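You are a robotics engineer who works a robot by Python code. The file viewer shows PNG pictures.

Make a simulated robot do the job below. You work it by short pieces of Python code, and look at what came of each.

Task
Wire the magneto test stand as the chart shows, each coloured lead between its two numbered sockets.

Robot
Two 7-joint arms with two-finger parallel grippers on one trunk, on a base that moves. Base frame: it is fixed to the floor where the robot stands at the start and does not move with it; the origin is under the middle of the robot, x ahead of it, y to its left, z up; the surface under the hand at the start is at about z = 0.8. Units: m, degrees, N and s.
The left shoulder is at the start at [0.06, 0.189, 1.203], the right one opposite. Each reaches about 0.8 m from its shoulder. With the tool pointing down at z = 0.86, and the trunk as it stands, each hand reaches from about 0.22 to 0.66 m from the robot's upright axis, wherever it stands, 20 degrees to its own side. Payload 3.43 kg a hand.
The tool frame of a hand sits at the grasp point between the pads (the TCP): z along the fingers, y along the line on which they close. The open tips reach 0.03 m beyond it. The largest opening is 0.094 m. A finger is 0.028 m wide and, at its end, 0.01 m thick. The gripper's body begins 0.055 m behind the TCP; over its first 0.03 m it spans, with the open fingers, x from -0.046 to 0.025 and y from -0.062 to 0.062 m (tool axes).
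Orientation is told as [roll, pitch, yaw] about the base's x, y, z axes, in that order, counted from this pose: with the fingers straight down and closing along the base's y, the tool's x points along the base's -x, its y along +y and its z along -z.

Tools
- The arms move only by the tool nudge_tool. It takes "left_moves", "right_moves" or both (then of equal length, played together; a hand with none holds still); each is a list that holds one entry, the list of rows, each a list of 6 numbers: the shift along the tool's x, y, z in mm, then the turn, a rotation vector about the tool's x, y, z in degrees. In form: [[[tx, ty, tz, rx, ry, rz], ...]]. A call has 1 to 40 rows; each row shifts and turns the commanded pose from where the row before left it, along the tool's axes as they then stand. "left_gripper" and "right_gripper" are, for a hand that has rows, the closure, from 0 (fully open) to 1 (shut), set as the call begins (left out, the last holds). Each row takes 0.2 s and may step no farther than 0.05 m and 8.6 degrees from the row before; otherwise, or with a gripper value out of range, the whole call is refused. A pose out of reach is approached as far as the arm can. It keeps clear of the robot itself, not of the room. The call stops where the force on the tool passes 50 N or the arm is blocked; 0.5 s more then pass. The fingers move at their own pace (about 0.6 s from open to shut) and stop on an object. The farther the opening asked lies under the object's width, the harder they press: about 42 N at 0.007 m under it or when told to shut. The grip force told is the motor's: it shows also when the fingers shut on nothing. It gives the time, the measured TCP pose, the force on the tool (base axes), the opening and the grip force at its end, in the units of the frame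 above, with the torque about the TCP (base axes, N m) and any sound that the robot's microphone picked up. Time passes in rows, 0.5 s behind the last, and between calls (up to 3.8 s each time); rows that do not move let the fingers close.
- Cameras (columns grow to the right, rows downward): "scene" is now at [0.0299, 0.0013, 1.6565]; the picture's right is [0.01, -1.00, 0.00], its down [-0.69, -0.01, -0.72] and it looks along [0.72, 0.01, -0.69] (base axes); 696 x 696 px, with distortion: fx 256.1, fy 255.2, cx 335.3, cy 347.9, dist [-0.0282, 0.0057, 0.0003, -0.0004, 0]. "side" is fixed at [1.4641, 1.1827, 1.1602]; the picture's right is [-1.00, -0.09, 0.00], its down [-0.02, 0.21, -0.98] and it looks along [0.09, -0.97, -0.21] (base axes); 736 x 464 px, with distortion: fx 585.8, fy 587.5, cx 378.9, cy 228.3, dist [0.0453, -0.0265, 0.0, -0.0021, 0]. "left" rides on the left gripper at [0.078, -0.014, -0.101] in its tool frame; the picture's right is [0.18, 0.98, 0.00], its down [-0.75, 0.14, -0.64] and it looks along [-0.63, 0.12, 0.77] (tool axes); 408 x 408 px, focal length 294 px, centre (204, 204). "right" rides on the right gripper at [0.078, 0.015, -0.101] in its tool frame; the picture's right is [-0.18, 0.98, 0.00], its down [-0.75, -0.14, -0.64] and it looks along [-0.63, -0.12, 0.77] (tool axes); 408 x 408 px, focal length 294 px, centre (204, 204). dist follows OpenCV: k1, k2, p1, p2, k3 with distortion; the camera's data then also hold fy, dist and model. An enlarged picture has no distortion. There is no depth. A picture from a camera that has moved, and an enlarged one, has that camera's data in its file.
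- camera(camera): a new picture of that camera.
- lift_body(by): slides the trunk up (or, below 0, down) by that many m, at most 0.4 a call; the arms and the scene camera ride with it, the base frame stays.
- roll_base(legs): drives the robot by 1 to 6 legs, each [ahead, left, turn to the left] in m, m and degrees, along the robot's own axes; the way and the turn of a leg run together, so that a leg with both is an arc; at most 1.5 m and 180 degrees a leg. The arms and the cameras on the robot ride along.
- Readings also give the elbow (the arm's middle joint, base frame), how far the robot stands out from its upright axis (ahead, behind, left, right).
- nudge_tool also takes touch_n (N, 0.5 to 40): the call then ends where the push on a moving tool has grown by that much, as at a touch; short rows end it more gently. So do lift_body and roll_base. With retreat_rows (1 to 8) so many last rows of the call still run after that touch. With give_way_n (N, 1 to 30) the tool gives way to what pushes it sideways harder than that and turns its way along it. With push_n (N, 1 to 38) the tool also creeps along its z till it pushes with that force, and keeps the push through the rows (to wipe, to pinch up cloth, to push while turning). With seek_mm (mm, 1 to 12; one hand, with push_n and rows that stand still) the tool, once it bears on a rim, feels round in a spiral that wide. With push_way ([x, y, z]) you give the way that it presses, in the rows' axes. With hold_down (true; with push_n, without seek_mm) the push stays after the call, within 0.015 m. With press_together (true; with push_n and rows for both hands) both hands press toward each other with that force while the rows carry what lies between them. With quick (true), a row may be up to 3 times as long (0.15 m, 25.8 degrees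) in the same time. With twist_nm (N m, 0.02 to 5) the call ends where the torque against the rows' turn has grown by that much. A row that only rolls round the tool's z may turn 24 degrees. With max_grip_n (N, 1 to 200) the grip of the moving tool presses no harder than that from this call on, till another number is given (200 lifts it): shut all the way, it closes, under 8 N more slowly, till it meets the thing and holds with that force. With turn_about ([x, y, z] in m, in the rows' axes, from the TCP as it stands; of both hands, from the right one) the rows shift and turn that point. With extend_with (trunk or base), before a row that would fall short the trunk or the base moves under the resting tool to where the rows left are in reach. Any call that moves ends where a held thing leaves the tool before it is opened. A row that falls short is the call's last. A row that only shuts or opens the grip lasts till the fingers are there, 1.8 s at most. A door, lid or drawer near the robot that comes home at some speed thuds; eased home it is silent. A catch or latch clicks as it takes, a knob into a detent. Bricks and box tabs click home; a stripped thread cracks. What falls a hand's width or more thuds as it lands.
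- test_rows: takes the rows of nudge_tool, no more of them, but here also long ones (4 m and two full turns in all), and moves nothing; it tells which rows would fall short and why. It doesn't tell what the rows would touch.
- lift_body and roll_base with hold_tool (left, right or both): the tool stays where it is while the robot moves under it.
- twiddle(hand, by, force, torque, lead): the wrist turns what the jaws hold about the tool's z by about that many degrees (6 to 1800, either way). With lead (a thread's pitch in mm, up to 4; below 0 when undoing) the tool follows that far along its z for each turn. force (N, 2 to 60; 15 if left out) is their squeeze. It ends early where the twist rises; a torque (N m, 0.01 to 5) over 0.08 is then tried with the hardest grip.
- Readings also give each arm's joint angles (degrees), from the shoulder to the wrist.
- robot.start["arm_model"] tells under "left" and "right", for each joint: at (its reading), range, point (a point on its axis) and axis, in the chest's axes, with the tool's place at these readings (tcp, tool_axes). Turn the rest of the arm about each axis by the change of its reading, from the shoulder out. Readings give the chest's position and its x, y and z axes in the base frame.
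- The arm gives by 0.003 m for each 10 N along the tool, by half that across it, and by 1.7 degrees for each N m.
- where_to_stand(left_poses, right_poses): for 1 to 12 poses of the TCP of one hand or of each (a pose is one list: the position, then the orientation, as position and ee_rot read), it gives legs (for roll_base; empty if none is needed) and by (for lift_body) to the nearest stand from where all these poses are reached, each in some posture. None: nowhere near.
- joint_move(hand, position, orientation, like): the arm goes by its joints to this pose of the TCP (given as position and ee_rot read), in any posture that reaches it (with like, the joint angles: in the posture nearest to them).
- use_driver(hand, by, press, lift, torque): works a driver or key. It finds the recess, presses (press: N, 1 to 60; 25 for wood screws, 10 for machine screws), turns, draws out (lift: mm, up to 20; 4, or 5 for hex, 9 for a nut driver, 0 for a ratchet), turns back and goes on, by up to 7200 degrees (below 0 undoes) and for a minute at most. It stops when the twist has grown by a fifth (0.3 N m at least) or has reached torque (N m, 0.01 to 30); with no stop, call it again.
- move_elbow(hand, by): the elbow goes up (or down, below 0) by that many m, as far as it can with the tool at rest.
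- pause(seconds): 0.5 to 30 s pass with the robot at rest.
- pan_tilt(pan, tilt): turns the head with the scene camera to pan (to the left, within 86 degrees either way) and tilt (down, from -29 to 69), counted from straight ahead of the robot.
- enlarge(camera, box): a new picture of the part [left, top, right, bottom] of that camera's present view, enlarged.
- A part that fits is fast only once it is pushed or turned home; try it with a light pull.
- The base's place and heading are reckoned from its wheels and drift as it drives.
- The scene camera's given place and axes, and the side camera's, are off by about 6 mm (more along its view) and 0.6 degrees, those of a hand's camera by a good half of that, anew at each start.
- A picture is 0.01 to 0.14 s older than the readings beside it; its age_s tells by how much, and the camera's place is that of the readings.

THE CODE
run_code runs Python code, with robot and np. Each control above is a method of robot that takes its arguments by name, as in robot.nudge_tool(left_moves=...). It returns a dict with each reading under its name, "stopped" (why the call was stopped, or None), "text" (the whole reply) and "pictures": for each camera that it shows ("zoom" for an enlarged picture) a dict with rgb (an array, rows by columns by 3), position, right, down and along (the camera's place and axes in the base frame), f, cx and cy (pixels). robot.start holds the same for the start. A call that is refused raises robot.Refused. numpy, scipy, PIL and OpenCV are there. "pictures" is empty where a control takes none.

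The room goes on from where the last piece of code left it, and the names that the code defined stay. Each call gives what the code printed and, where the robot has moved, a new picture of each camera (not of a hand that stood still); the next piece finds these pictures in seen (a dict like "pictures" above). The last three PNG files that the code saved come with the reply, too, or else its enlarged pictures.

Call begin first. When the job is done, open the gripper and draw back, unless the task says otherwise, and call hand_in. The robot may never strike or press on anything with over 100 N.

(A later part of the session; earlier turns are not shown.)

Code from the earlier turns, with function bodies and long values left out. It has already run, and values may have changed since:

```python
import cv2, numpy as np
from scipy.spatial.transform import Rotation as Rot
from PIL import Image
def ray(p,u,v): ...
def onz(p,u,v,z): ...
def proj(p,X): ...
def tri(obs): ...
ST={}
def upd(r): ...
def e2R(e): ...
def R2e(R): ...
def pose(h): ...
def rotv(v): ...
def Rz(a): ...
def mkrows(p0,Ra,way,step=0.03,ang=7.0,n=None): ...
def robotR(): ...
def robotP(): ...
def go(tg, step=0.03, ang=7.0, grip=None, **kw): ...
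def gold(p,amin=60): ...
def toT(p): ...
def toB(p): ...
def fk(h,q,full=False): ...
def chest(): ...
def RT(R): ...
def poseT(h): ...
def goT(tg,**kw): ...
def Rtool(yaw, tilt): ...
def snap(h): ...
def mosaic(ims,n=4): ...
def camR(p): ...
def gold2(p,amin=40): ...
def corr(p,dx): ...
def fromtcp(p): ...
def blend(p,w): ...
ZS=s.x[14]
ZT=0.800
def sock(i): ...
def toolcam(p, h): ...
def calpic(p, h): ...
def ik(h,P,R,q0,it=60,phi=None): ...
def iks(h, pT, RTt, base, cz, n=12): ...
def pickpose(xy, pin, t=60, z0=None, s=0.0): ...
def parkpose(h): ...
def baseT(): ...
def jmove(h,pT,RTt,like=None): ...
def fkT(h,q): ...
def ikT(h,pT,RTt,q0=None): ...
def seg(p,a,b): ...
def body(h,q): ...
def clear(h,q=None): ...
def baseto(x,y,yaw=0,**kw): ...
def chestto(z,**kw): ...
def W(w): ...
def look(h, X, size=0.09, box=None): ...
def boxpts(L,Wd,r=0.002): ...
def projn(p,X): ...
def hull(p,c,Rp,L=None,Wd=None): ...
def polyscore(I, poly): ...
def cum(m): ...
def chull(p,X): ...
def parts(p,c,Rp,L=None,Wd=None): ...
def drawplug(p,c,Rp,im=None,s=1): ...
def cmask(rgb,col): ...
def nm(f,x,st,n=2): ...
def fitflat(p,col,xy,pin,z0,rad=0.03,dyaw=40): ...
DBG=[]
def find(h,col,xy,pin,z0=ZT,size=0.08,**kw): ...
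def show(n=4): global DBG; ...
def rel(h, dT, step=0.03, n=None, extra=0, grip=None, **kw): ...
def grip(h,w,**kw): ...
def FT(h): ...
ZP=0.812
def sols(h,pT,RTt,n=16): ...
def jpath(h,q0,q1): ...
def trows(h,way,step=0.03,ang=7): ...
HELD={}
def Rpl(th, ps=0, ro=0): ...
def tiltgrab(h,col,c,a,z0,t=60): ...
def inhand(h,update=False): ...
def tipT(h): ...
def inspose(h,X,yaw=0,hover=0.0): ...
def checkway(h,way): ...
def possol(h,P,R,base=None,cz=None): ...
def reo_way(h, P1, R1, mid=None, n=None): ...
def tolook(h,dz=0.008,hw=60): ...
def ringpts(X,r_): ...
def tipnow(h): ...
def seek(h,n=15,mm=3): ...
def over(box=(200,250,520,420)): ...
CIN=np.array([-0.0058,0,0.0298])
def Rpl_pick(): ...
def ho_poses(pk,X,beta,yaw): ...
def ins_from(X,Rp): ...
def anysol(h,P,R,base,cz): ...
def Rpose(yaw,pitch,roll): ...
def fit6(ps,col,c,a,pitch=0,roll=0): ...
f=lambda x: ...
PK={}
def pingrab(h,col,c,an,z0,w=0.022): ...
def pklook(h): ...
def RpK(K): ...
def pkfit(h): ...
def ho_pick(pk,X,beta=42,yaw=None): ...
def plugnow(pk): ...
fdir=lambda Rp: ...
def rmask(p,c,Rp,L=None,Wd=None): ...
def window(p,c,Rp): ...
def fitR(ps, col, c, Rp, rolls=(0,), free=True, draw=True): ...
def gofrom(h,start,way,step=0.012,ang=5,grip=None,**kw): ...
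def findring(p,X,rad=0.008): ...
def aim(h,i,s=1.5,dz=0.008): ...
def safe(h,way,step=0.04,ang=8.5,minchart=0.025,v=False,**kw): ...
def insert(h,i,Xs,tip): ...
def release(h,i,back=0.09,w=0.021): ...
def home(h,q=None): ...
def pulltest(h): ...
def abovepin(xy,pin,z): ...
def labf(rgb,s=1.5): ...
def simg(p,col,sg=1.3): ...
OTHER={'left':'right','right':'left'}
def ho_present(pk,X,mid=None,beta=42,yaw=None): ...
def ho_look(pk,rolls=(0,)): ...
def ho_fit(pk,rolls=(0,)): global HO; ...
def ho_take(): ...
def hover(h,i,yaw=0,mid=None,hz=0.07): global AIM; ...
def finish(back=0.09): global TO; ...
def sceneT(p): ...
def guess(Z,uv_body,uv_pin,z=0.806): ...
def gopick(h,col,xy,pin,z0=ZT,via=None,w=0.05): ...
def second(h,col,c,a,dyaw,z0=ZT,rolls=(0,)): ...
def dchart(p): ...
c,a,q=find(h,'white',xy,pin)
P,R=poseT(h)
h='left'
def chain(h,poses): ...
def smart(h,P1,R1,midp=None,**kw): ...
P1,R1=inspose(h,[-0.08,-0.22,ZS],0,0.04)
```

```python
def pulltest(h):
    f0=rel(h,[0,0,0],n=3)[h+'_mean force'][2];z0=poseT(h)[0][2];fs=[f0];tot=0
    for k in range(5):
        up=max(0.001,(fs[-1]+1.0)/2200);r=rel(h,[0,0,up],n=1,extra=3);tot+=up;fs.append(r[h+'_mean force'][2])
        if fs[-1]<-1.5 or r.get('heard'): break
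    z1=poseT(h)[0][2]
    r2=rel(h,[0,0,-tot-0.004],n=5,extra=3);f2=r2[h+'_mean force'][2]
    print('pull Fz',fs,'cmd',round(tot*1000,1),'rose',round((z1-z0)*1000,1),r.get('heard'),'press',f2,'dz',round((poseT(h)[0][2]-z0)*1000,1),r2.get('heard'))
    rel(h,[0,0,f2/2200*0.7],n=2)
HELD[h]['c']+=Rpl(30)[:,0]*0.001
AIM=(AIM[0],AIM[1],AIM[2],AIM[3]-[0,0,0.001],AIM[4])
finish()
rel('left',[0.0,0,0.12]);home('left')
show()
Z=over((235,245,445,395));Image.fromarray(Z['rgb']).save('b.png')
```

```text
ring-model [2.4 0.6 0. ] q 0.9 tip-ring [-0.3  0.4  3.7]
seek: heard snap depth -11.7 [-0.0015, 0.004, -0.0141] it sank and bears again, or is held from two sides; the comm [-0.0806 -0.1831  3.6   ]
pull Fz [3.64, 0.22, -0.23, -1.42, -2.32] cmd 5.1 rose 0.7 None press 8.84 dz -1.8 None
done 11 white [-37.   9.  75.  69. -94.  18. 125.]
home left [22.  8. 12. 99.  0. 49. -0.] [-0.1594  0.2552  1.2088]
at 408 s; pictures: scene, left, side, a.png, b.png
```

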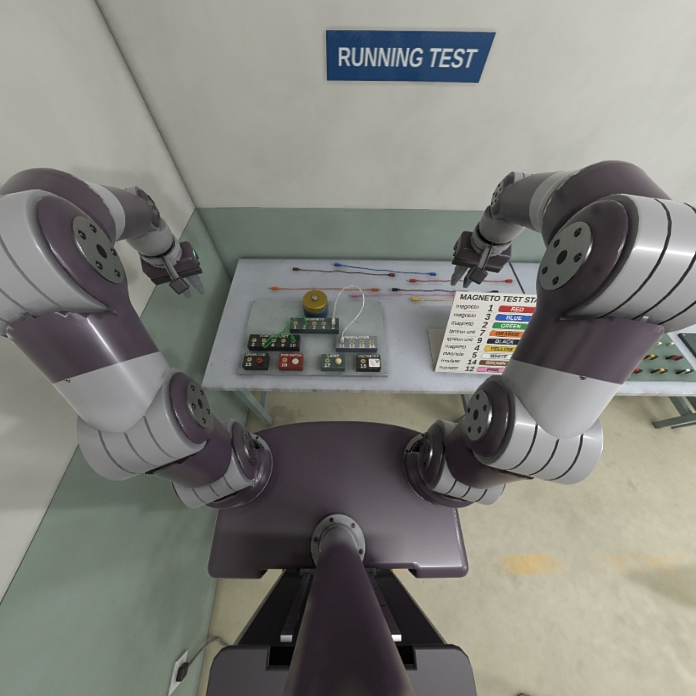

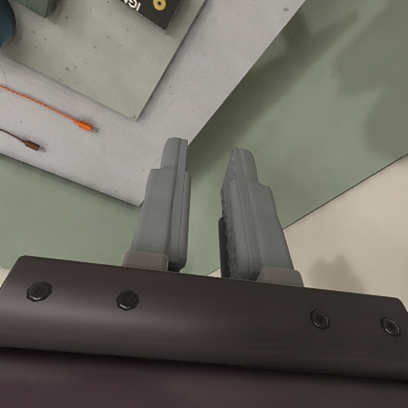

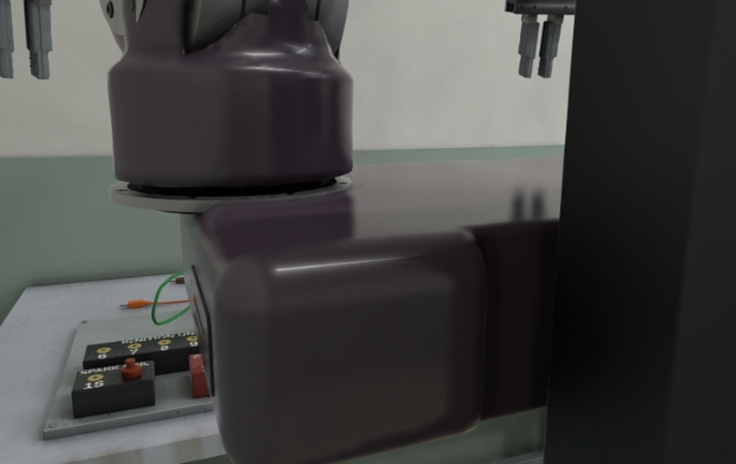

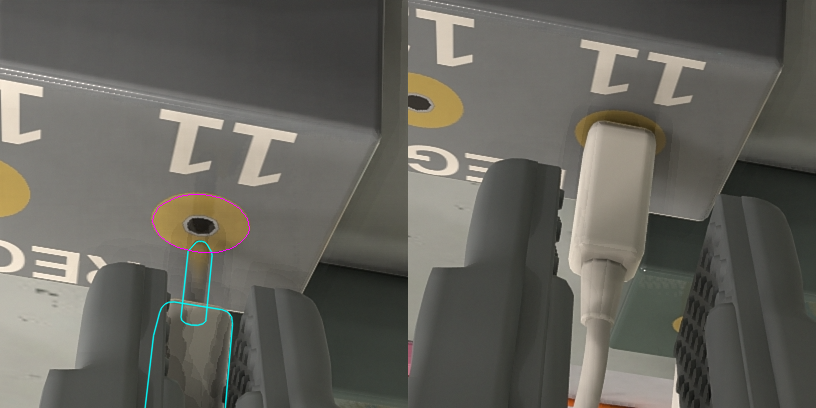

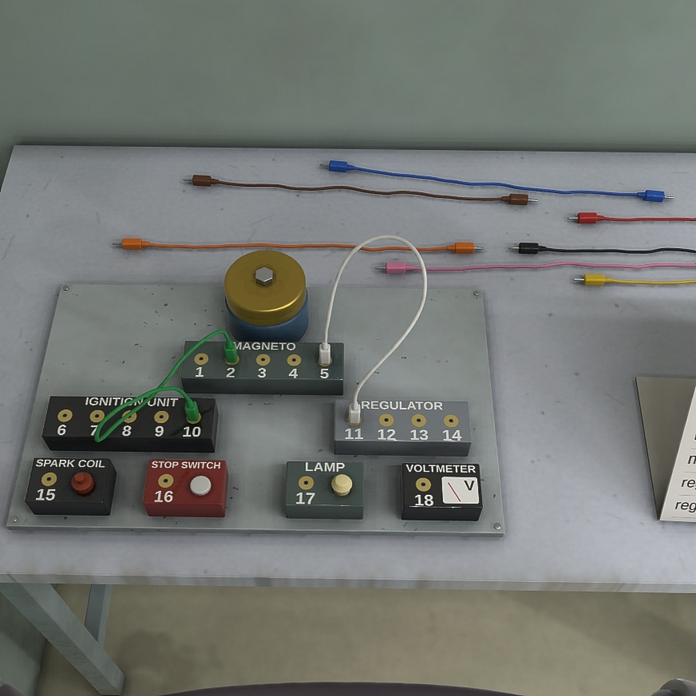

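```python
def pulltest(h):
    f0=rel(h,[0,0,0],n=3)[h+'_mean force'][2];z0=poseT(h)[0][2];fs=[f0];tot=0
    for k in range(4):
        up=max(0.0012,(fs[-1]+2.0)/2000);r=rel(h,[0,0,up],n=1,extra=3);tot+=up;fs.append(r[h+'_mean force'][2])
        if fs[-1]<-1.2 or r.get('heard'): break
    z1=poseT(h)[0][2]
    r2=rel(h,[0,0,-tot-0.005],n=5,extra=3);f2=r2[h+'_mean force'][2]
    print('pull Fz',fs,'rose',round((z1-z0)*1000,1),r.get('heard'),'press',f2,'dz',round((poseT(h)[0][2]-z0)*1000,1),r2.get('heard'))
    rel(h,[0,0,f2/2200*0.7],n=2)
chestto(1.22)
baseto(-0.39,-0.33);print(baseT(),clear('right'))
h='left';xy=[0.160,-0.417]
P,R=abovepin(xy,90,0.875)
safe(h,[(np.array([0.10,-0.25,1.10]),Rtool(60,0)),(P+[0,0.01,0.1],R),(P,R)],v=True,grip={h:W(0.05)})
c,a,q=find(h,'yellow',xy,90)
assert q>0.85
pingrab(h,'yellow',c,[a,0,0],ZT);assert 0.001<ST[h+'_width']<0.004
P,R=poseT(h)
safe(h,[(P+[0,0.02,0.05],R),(np.array([0.13,-0.30,1.0]),Rtool(90,5))],step=0.02,v=True)
p=pklook(h);DBG.append(drawplug(p,PK[h]['c'],RpK(PK[h])));show()
```

```text
[-0.3916 -0.3325  0.145 ] {'chart': np.float64(0.211), 'armlow': np.float64(1.313)}
left q [-26.  80.   7.  42.   0.  52. 116.] err 0.0014 chart 0.116
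find yellow [ 0.1614 -0.4143  0.806 ] 90.2 q 0.93
touch True dz 0.0008 [ 0.4686 -0.4248  0.3   ]
width 0.0019 42.0 [-0.2307 -0.7725 -0.4   ]
left q [-16.  44.  19.  72.   7.  44. 101.] err 0.0032 chart 0.114
at 423 s; pictures: scene, right, left, side, a.png
```

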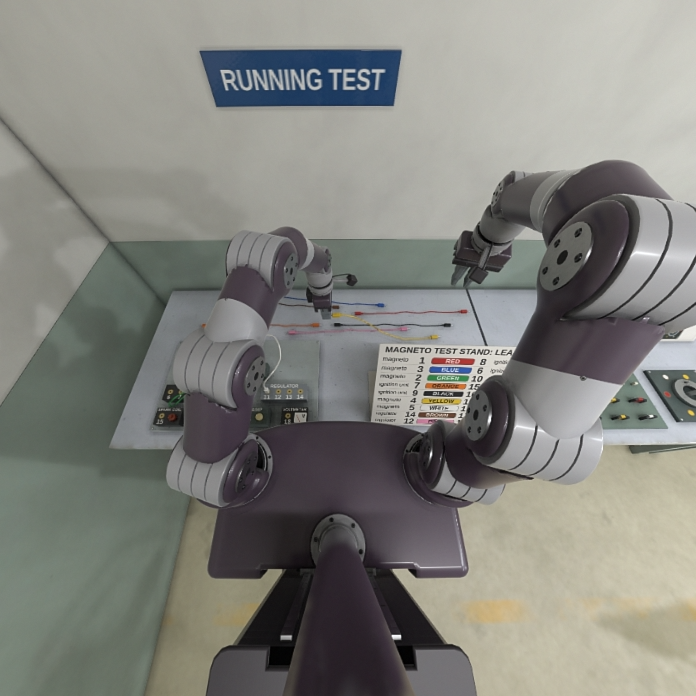

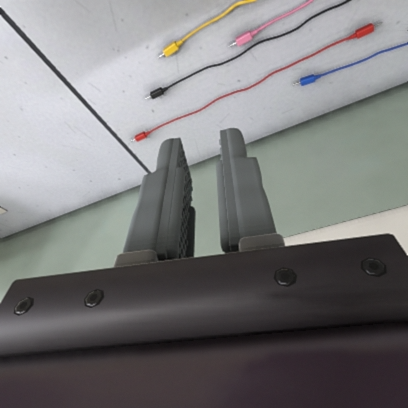

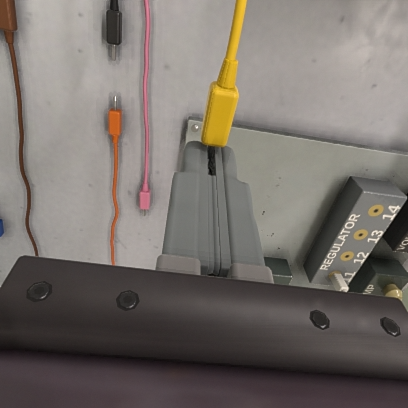

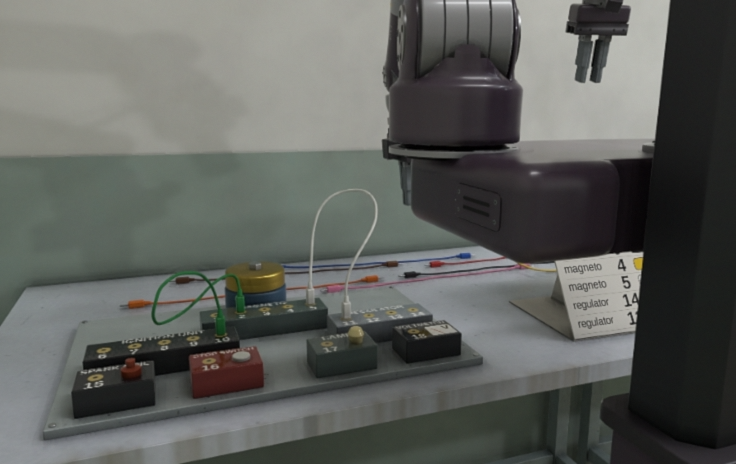

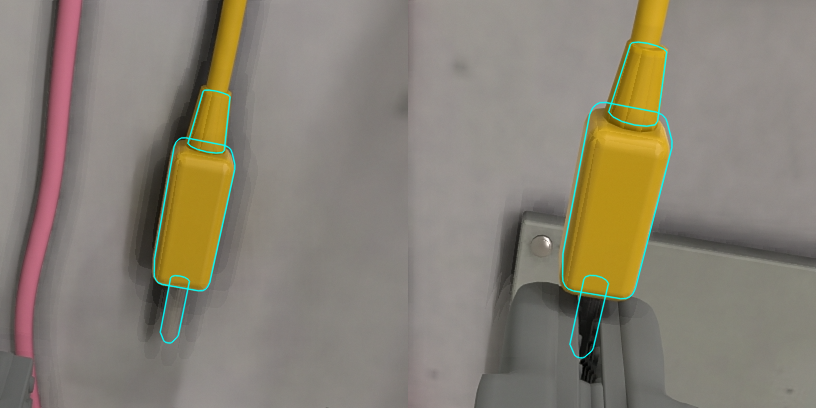

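```python
chestto(1.31)
ho_present('left',[0.13,-0.33,1.12])
baseto(-0.53,-0.10);print(baseT(),plugnow('left')[0])
ho_look('left');show()
```

```text
left q [-2. 31. 36. 81. 70. 43. 49.] err 0.003 chart 0.185
[-0.536  -0.1085  0.145 ] [-0.0132 -0.103   1.1212]
right q [  1.  12.  58.  85.  92.  49. -82.] err 0.0036 chart 0.2
fitR [ 0.7 -0.6 -2.1 -0.7 -1.1 -0.2  0.3  0.6] q 0.94
at 435 s; pictures: scene, right, left, side, a.png
```

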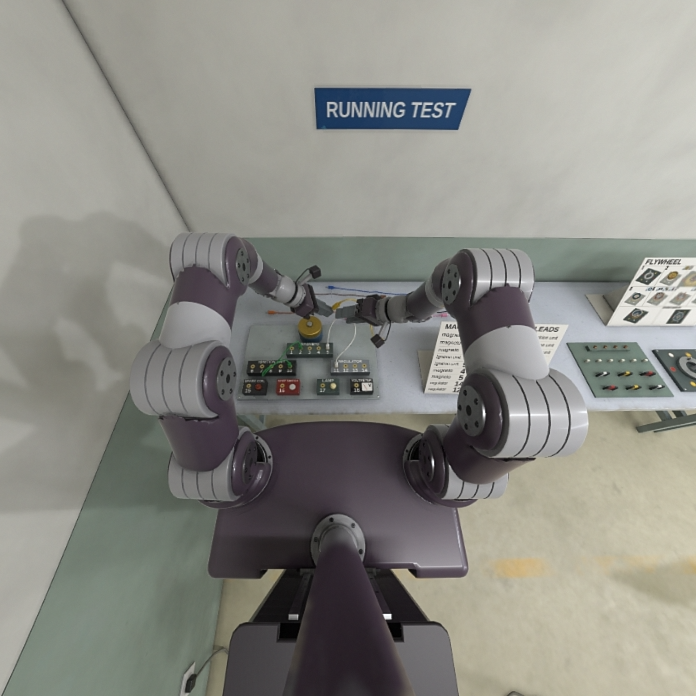

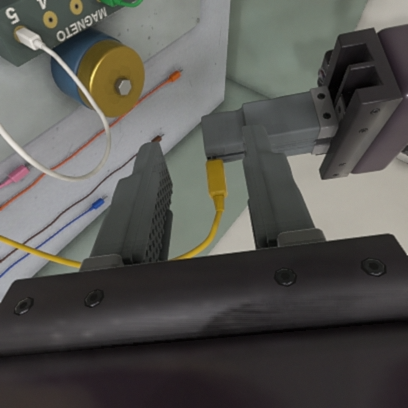

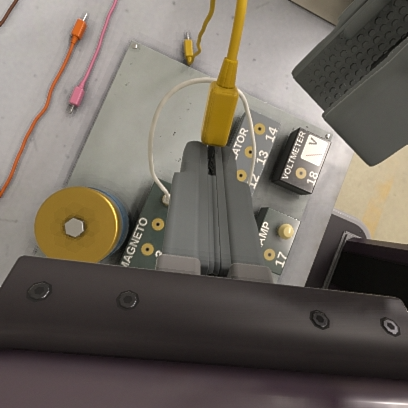

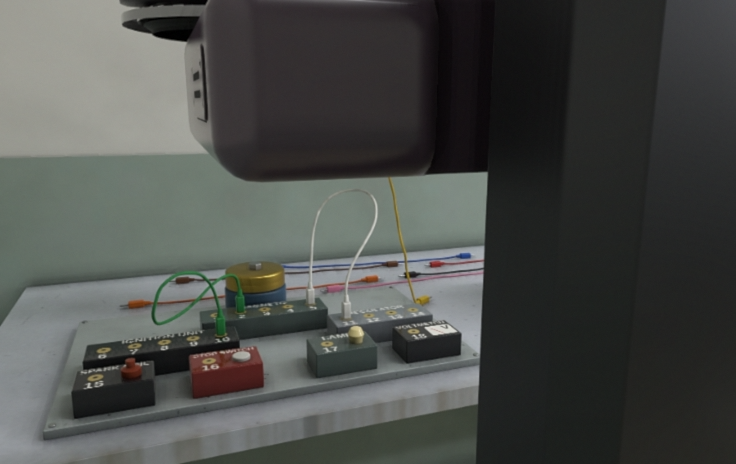

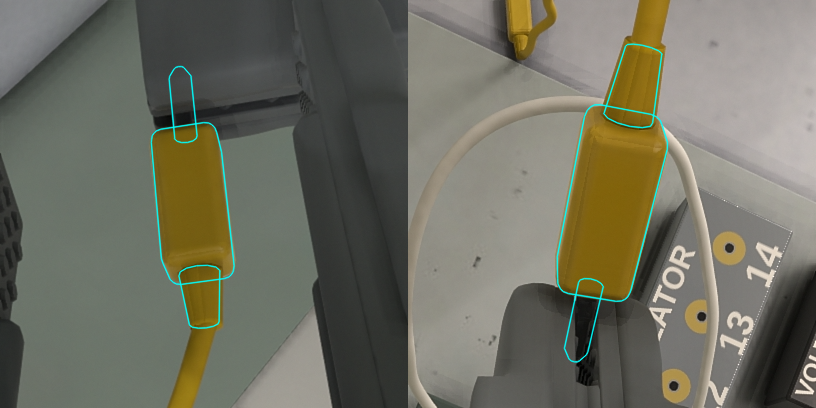

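```python
import inspect
def ho_take():
    pk=HO['pk'];ins=OTHER[pk];X2,Rp2=HO['X'],HO['Rp'];col=PK[pk]['col']
    P2,R2=ins_from(X2,Rp2);f_=fdir(Rp2);a_=Rp2[:,0]
    way=[(P2-f_*0.035-a_*0.008,R2),(P2-a_*0.006,R2),(P2,R2)]
    t=trows(ins,way);assert 'every row' in t,t
    r=gofrom(ins,HO['tool'],way,grip=W(0.032),touch_n=4);assert not r['stopped']
    p=look(ins,X2,0.07);Pt,Rt=p['tool'];c0=Pt+Rt@CIN;R0p=Rt@Rpl(30)
    S_=simg(p,col)*window(p,c0,R0p)
    f=lambda x:-float((S_*rmask(p,c0+R0p@[x[0],x[1],0]/1000,R0p@rotv([0,0,x[2]]))).sum())
    x=nm(f,[0,0,0],[1.5,1.5,3]);c1=c0+R0p@[x[0],x[1],0]/1000;q=-f(x)/((S_!=0)*rmask(p,c1,R0p)).sum()
    DBG.append(drawplug(p,c1,R0p@rotv([0,0,x[2]])));print('between fingers (along, across, turn)',np.round(x,1),'q',round(q,2))
    assert q>0.6 and abs(x[0])<3.5 and abs(x[1])<4
    da=x[0] if x[0]<-1.0 else 0.
    if abs(x[1])>0.8 or da: rel(ins,(R0p[:,1]*x[1]+R0p[:,0]*da)/1000,n=1)
    r=grip(ins,None);print('width',r[ins+'_width'],FT(ins))
    assert 0.009<r[ins+'_width']<0.013
    grip(pk,0.018);P,R=poseT(pk);rel(pk,a_*0.02-R[:,2]*0.02,step=0.01)
    sg=1 if pk=='left' else -1
    rel(pk,[0,sg*0.08,0.06])
    HELD[ins]=dict(col=col,c=CIN+Rpl(30)[:,0]*(x[0]-da+0.4)/1000+[0,-0.0003,0],th=30,ps=0.)
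ho_take();home('left');h='right'
P1,R1=inspose(h,sock(4)+[-0.01,0.02,0],10,0.24);smart(h,P1,R1,v=True)
chestto(1.22)
hover(h,4,yaw=10);show()
```

```text
between fingers (along, across, turn) [ 0.1 -0.4 -0.1] q 0.87
width 0.0108 [ 0.1244 -0.7103  0.3   ]
home left [22.  3. 26. 92.  0. 48. -1.] [-0.0943  0.2365  1.2991]
right q [-37.  28.  33.  80. -49.  18.  72.] err 0.0023 chart 0.222
right q [-34.  37.  58.  52. -69.  13.  90.] err 0.0035 chart 0.317
ring-model [-2.  -0.6  0. ] q 0.96 tip-ring [ 2.9  3.5 14.6]
at 454 s; pictures: scene, right, left, side, a.png
```

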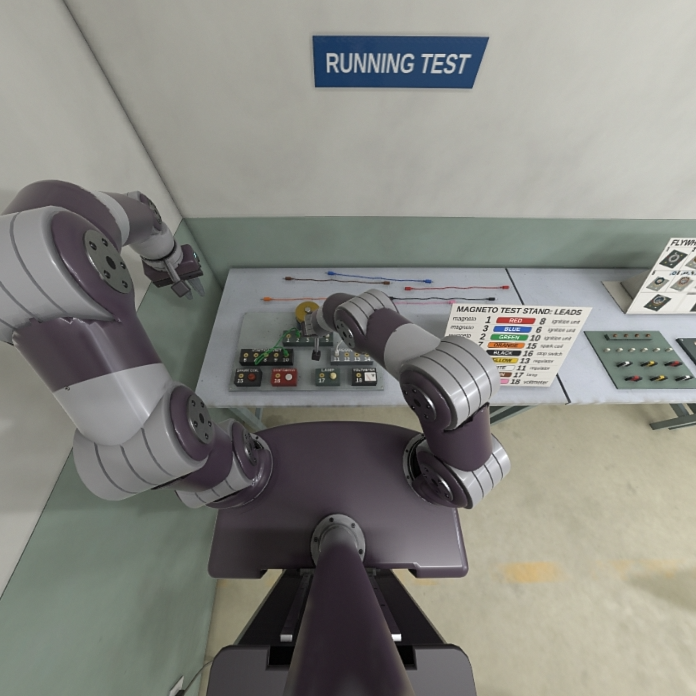

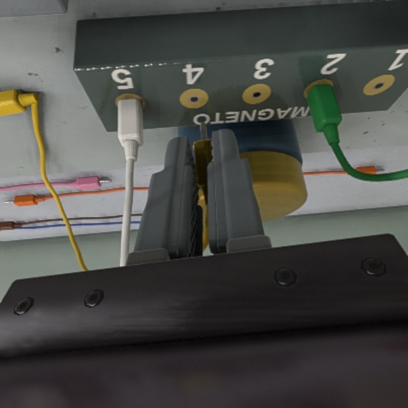

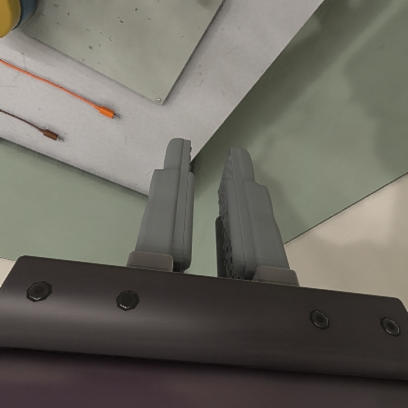

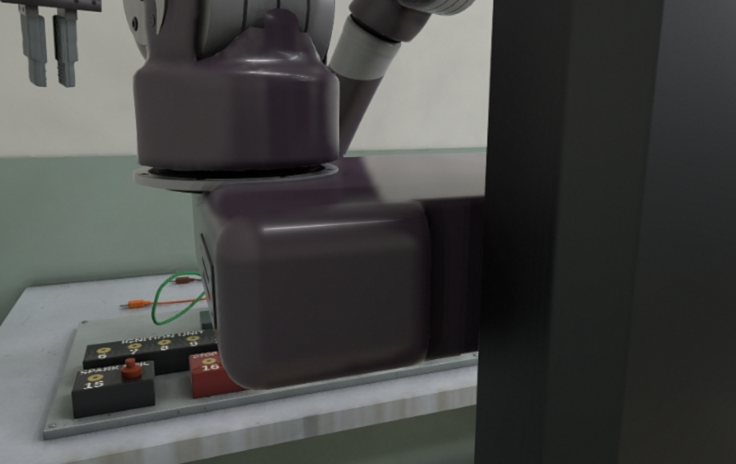

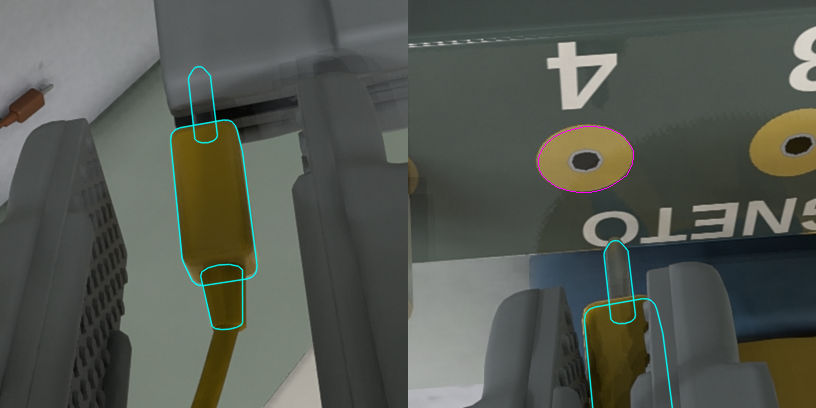

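```python
finish()
rel('right',[-0.01,0,0.17]);home('right')
show()
Z=over((235,255,425,395));Image.fromarray(Z['rgb']).save('b.png')
```

```text
ring-model [-2.2 -1.2  0. ] q 0.88 tip-ring [-0.3 -0.4  5.6]
seek: heard snap depth -14.1 [-0.0004, 0.0011, -0.0062]  it sank and bears again, or is held from two sides; the com [-0.593  1.135  2.8  ]
pull Fz [3.38, -0.16, 0.14, -2.29] rose 2.6 None press 10.34 dz 1.1 None
done 4 yellow [-38.  14.  77.  55. -71.  15.  95.]
home right [15.  2. 25. 92. -0. 48.  0.] [-0.0782 -0.3993  1.2117]
at 475 s; pictures: scene, right, side, a.png, b.png
```

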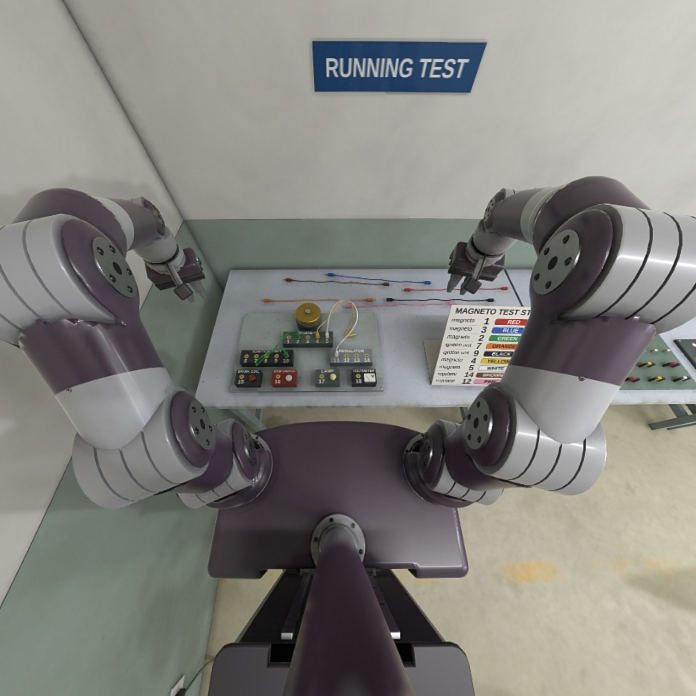

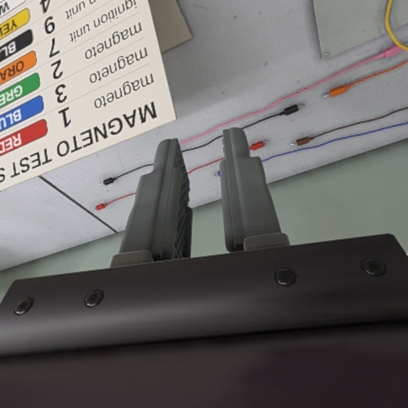

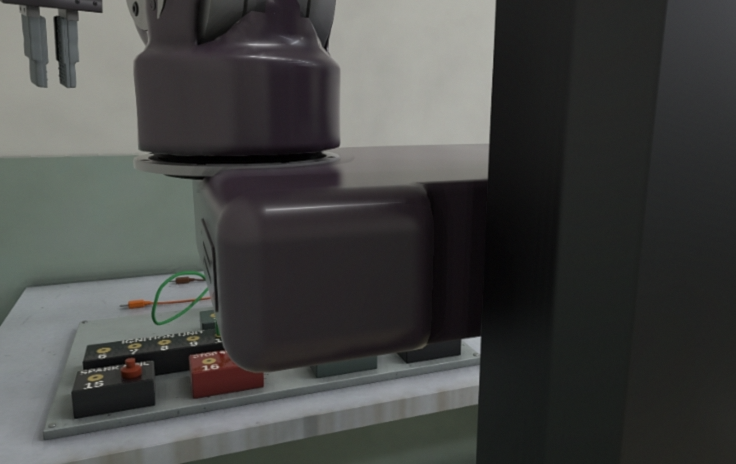

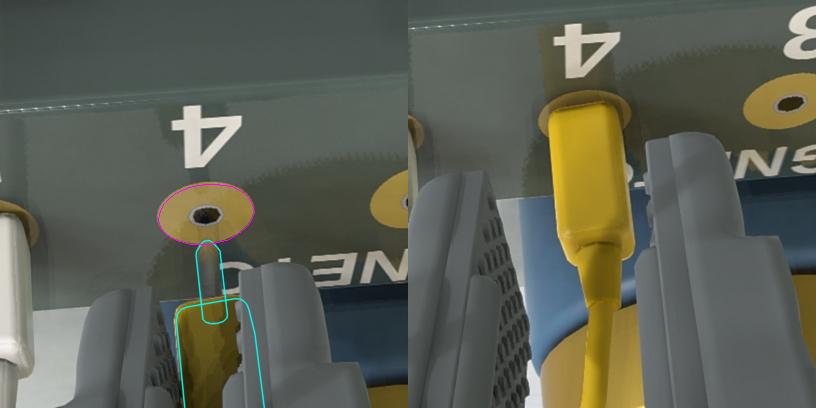

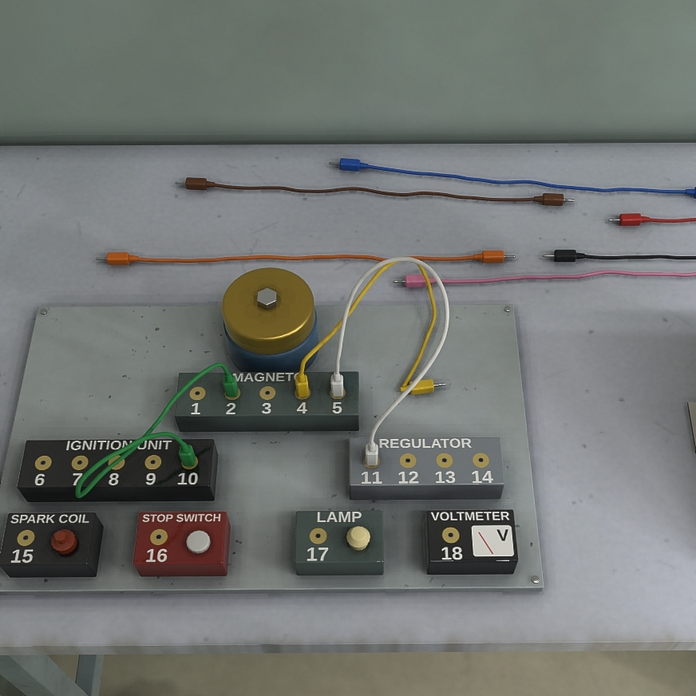

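```python
xy,pin=guess(Z,(423,387),(446,384),z=0.818);print(xy,pin)
baseto(-0.47,-0.10)
h='right';ah=Rz(pin)[:2,0]
R=Rtool(pin+180,0);P=np.r_[xy+ah*0.035,ZP+0.07]
safe(h,[(np.array([0.02,-0.32,1.10]),Rtool(40,0)),(np.array([0.04,-0.29,0.93]),R),(P,R)],v=True,grip={h:W(0.05)})
c,a,q=find(h,'yellow',xy,pin,z0=ZP);show()
```

```text
[ 0.0216 -0.1667] -81.20553323860936
right q [-11.  50.  33.  67.   1.  29. -88.] err 0.0039 chart 0.049
find yellow [ 0.0252 -0.159   0.818 ] -81.8 q 0.66
at 482 s; pictures: scene, right, left, side, a.png
```

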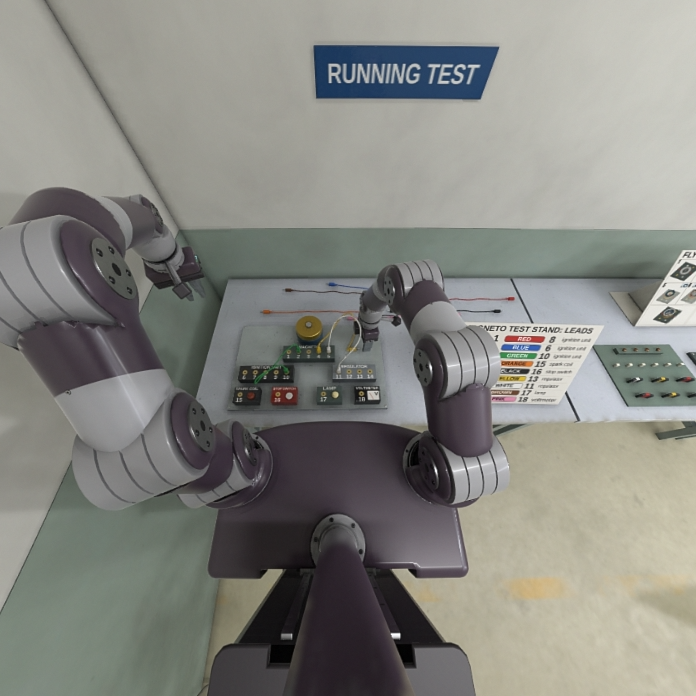

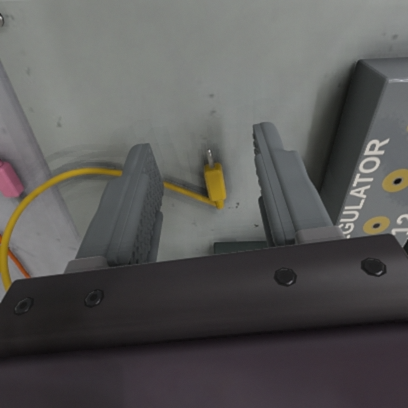

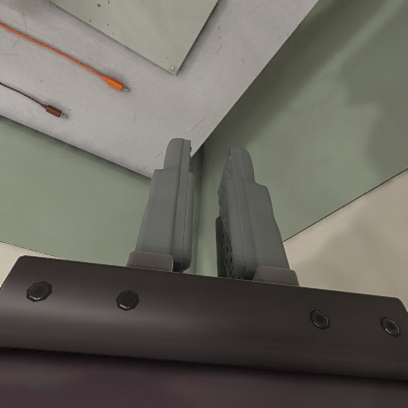

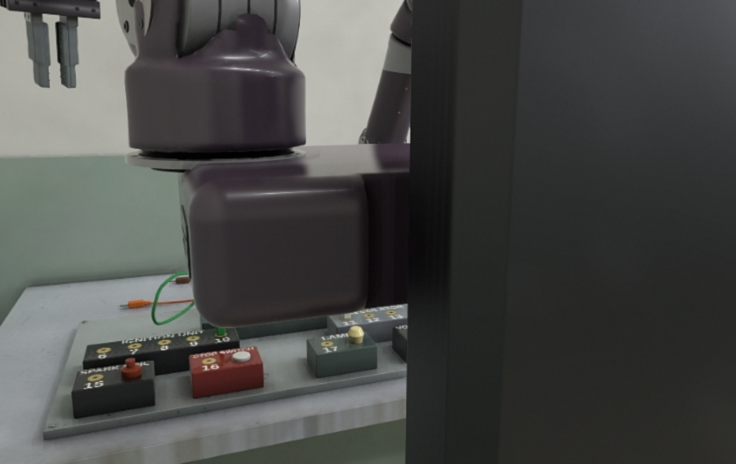

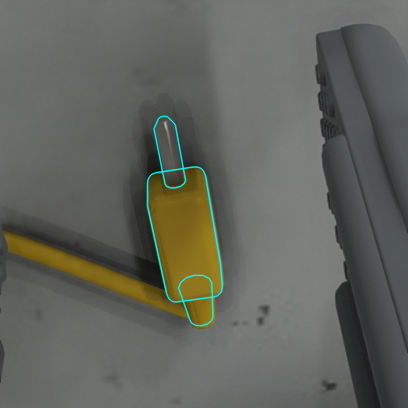

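```python
def pinpinch(h,c,a,z0,flip=True,w=0.022,s=0.0305):
    ah=Rz(a)[:,0];R=Rtool(a+(180 if flip and a<0 else -180 if flip else 0),0);P=np.r_[(c+ah*s)[:2],z0+0.030]
    goT({h:[(P+[0,0,0.025],R)]},grip={h:W(w)});goT({h:[(P+[0,0,0.006],R)]},step=0.012)
    r=rel(h,[0,0,-0.012],step=0.002,touch_n=2.5);print('touch',r['stopped'] is not None,round(poseT(h)[0][2]-P[2],4))
    rel(h,[0,0,0.0006]);r=grip(h,None);print('width',r[h+'_width']);return r[h+'_width']
def setdown(h,P,R,z0,w=0.03):
    safe(h,[(np.r_[P[:2],z0+0.038],R)],step=0.02)
    r=rel(h,[0,0,-0.014],step=0.002,touch_n=2.5);print('down',r['stopped'] is not None,poseT(h)[0]);rel(h,[0,0,0.0005]);grip(h,w);rel(h,[0,0,0.04])
wd=pinpinch(h,c,a,ZP);assert 0.001<wd<0.004
P,R=poseT(h)
safe(h,[(P+[0,-0.02,0.02],R),(np.array([0.08,-0.30,0.865]),Rtool(105,0))],step=0.015,v=True)
DBG.append(robot.camera(camera=h)['pictures'][h]['rgb'])
R=Rtool(105,0);safe(h,[(np.array([0.095,-0.37,0.86]),R)],step=0.015,v=True);print(FT(h))
setdown(h,np.array([0.095,-0.365,0]),R,ZT)
c,a,q=find(h,'yellow',[0.087,-0.335],-75,size=0.13);show()
Z=over((235,255,445,405));Image.fromarray(Z['rgb']).save('b.png')
```

```text
touch True -0.0011
width 0.0022
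right q [   2.   60.   27.   57.   -0.   36. -106.] err 0.0026 chart 0.12
right q [   9.   67.   22.   50.    0.   40. -114.] err 0.0018 chart 0.072
[ 0.4612 -1.1863  0.7   ]
down True [ 0.0932 -0.3661  0.8302]
find yellow [ 0.0871 -0.3388  0.806 ] -76.5 q 0.6
at 495 s; pictures: scene, right, side, a.png, b.png
```

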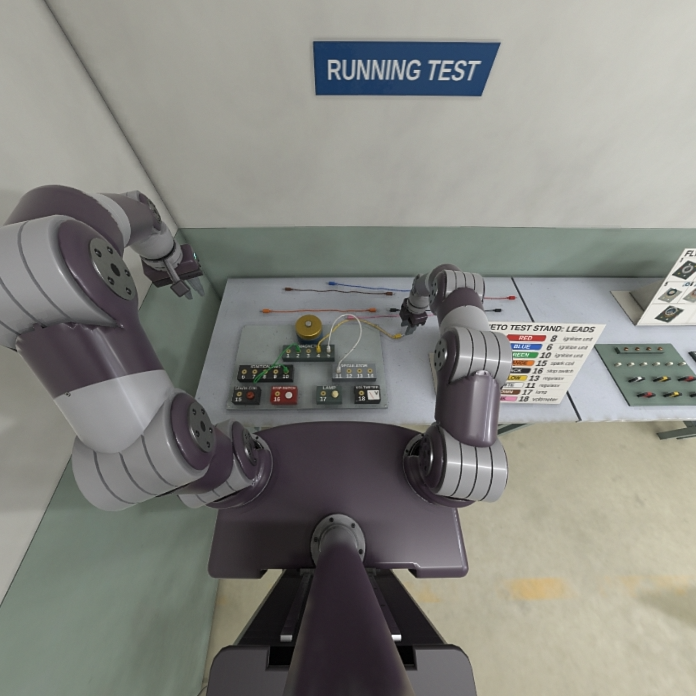

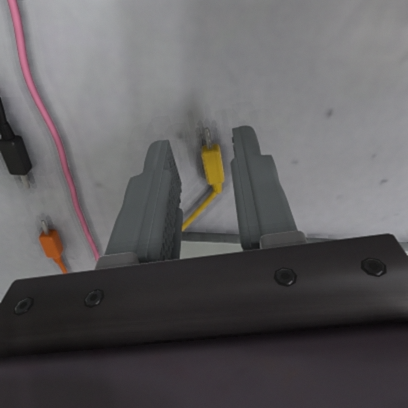

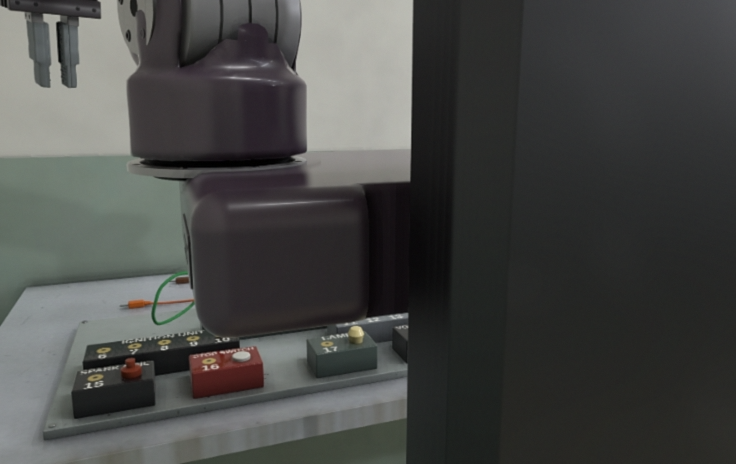

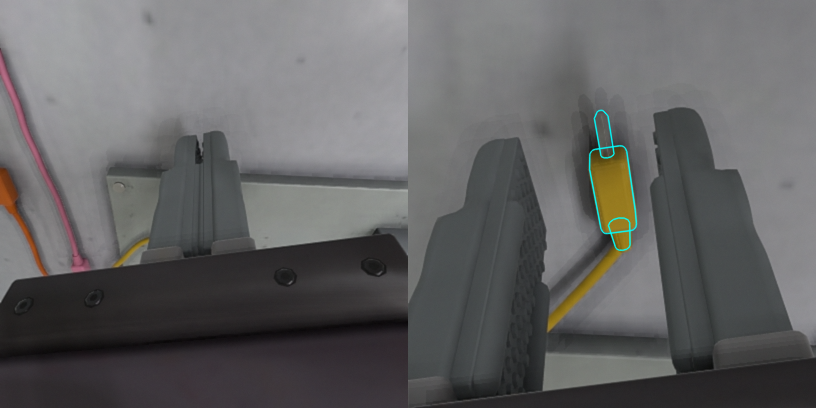

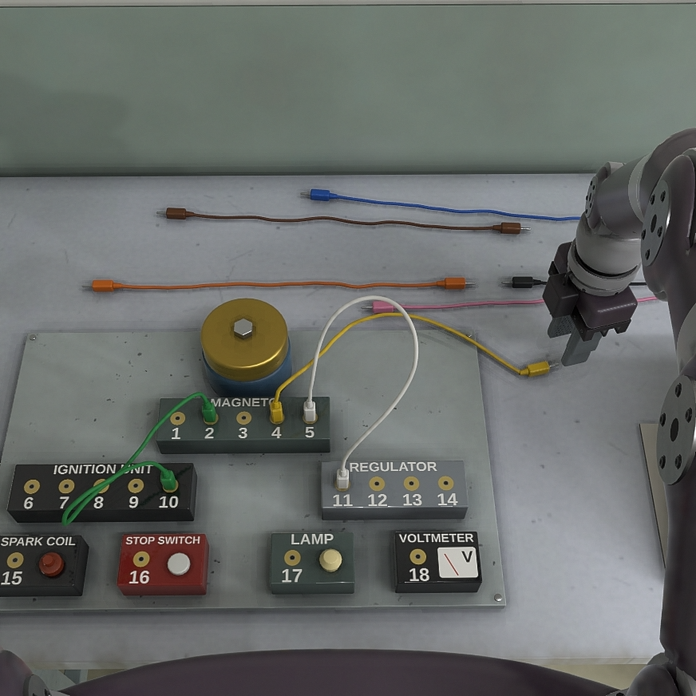

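```python
P,R=abovepin(c[:2],a,0.875)
safe(h,chain(h,[([0.10,-0.33,0.97],Rtool(100,0)),([0.10,-0.33,0.98],Rtool(10,0)),([0.10,-0.36,0.96],R),(P,R)]),v=True,grip={h:W(0.05)})
c,a,q=find(h,'yellow',c[:2],a);assert q>0.6
pingrab(h,'yellow',c,[a,0,0],ZT);assert 0.001<ST[h+'_width']<0.004
P,R=poseT(h);safe(h,[(P+[0,0.03,0.10],R)],step=0.02)
chestto(1.29)
ho_present('right',[0.05,-0.22,1.10])
print(plugnow('right')[0],FT('right'))
baseto(-0.59,-0.20);print(baseT(),plugnow('right')[0],clear('right'))
show()
```

```text
right q [ 9. 64. 23. 53.  0. 40. 67.] err 0.0018 chart 0.052
find yellow [ 0.0861 -0.339   0.806 ] -77.3 q 0.7
touch True dz -0.0006 [-0.4357 -0.2453 -0.4   ]
width 0.0018 42.1 [ 0.2746 -0.1208 -0.3   ]
right q [14. 31. 36. 79. 59. 51. 46.] err 0.0005 chart 0.085
[ 0.0502 -0.2199  1.1004] [-0.3184  1.0142  0.4   ]
[-0.5848 -0.198  -0.055 ] [-0.0724 -0.3179  1.1006] {'chart': np.float64(0.067), 'armlow': np.float64(1.204)}
at 516 s; pictures: scene, right, left, side, a.png
```

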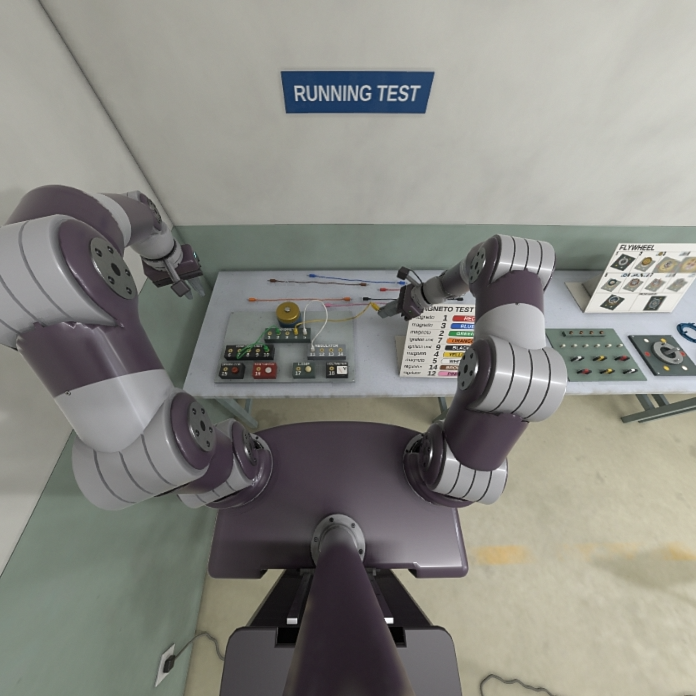

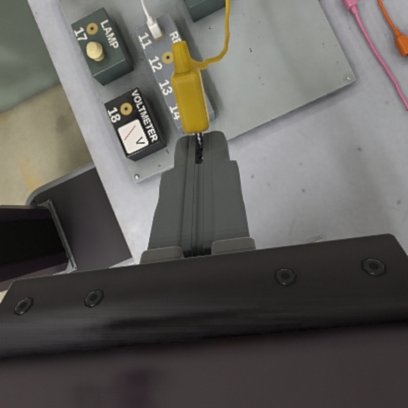

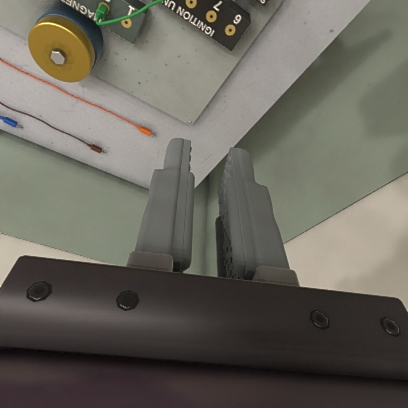

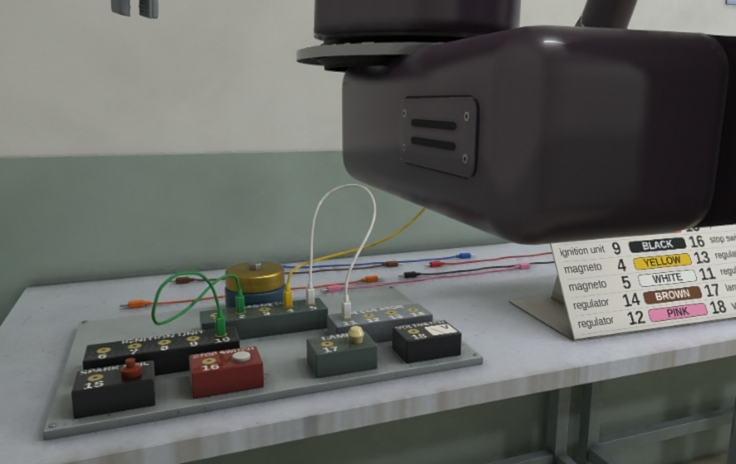

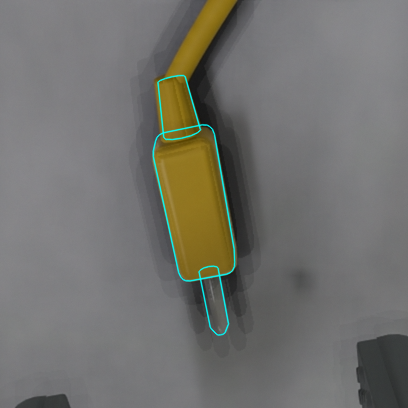

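```python
ho_present('right',[-0.06,-0.22,1.10])
ho_look('right');DBG.append(look('left',HO['X'],0.16)['rgb']);show()
```

```text
right q [ 0. 31. 36. 79. 67. 44. 50.] err 0.0016 chart 0.071
left q [ -3.   8.  69.  72.  91.  47. -76.] err 0.0011 chart 0.313
fitR [-0.1  1.2  3.6 -1.2 -1.1 -0.6 -0.2  0.1] q 0.93
at 523 s; pictures: scene, right, left, side, a.png
```

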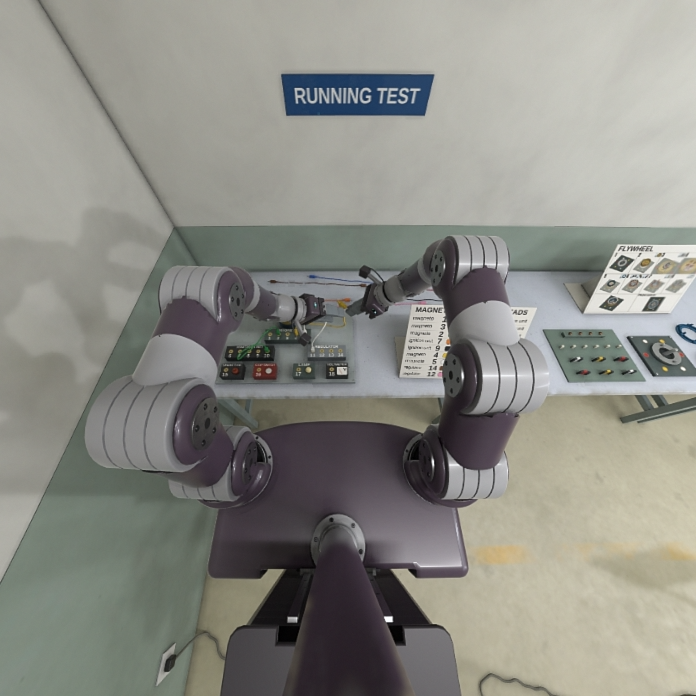

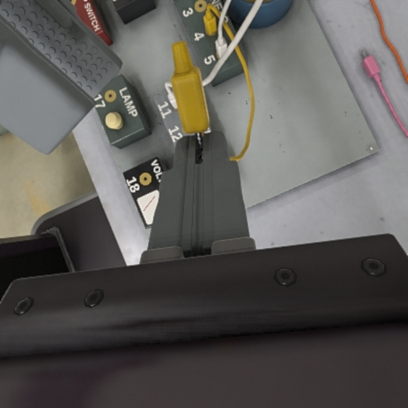

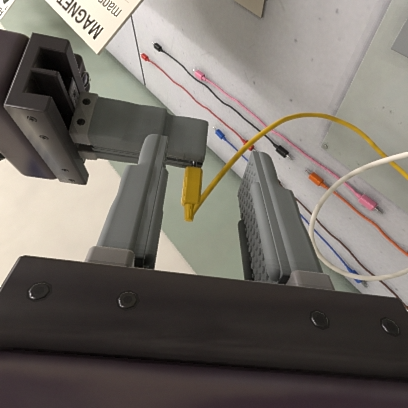

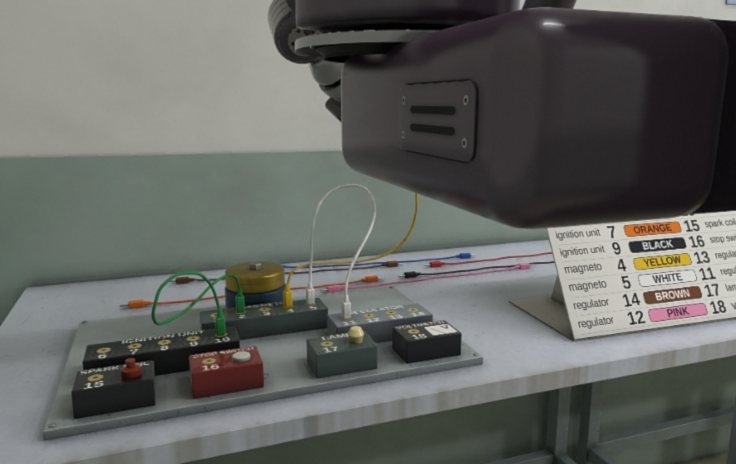

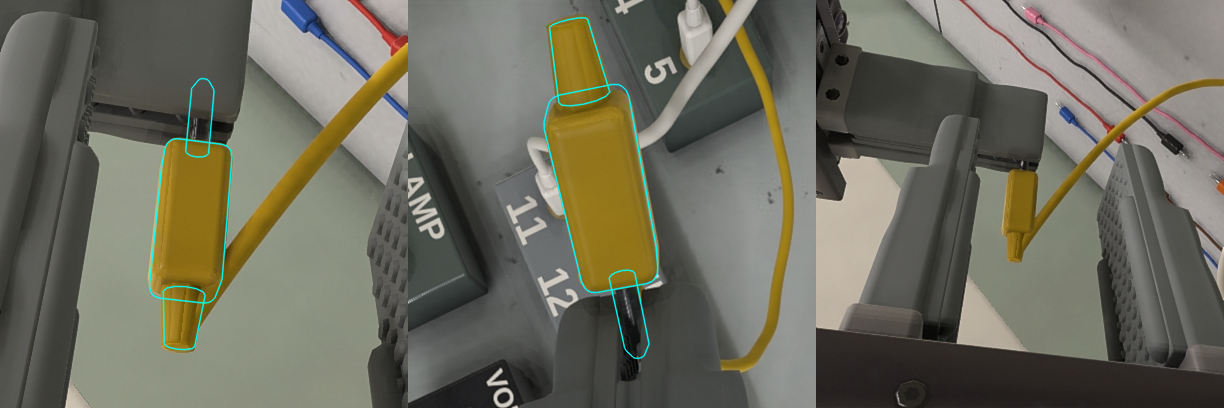

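```python
def upd(r):
    for k,v in r.items():
        if k not in('pictures','text'): ST[k]=v
    if r.get('heard') and r['heard']!='snap': print('HEARD',r['heard'])
    return r
P,R=poseT('left');rel('left',-R[:,2]*0.05+[0,0.03,0.05]);home('left')
baseto(-0.47,-0.13,hold_tool='right');print(baseT(),plugnow('right')[0],ST['right_joint angles'])
h='right';K=PK[h];K['c']=K['c']+[0.003,0,0]
def atplug(X,pin,tilt=0):
    R=Rtool(pin,tilt);return np.array(X)-R@PK[h]['c'],R
safe(h,chain(h,[atplug([0.02,-0.28,1.0],-100,15),atplug([0.06,-0.32,0.90],-110,0)]),v=True)
chestto(1.22,hold_tool='right')
for pin in (-110,-140,-100,-70):
    safe(h,chain(h,[atplug([0.06,-0.33,0.86],pin,0)]))
    DBG.append(robot.enlarge(camera=h,box=[90,0,310,220])['pictures']['zoom']['rgb']);print(pin,FT(h),ST['right_width'])
show()
```

```text
home left [22. -4. 39. 83.  0. 50. -1.] [-0.1537  0.1447  1.2848]
[-0.4738 -0.1339  0.145 ] [-0.061  -0.219   1.1014] [12.8, 12.8, 54.8, 93.7, 72.5, 44.5, 27.1]
right q [  4.  64.  24.  64.   0.  29. 106.] err 0.0028 chart 0.055
-110 [-0.0915  0.0403 -0.2   ] 0.0018
-140 [ 0.8421  0.1757 -1.    ] 0.0018
-100 [ 0.2527  0.3258 -0.3   ] 0.0018
-70 [-0.5272 -0.205   0.3   ] 0.0018
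at 540 s; pictures: scene, right, left, side, a.png
```

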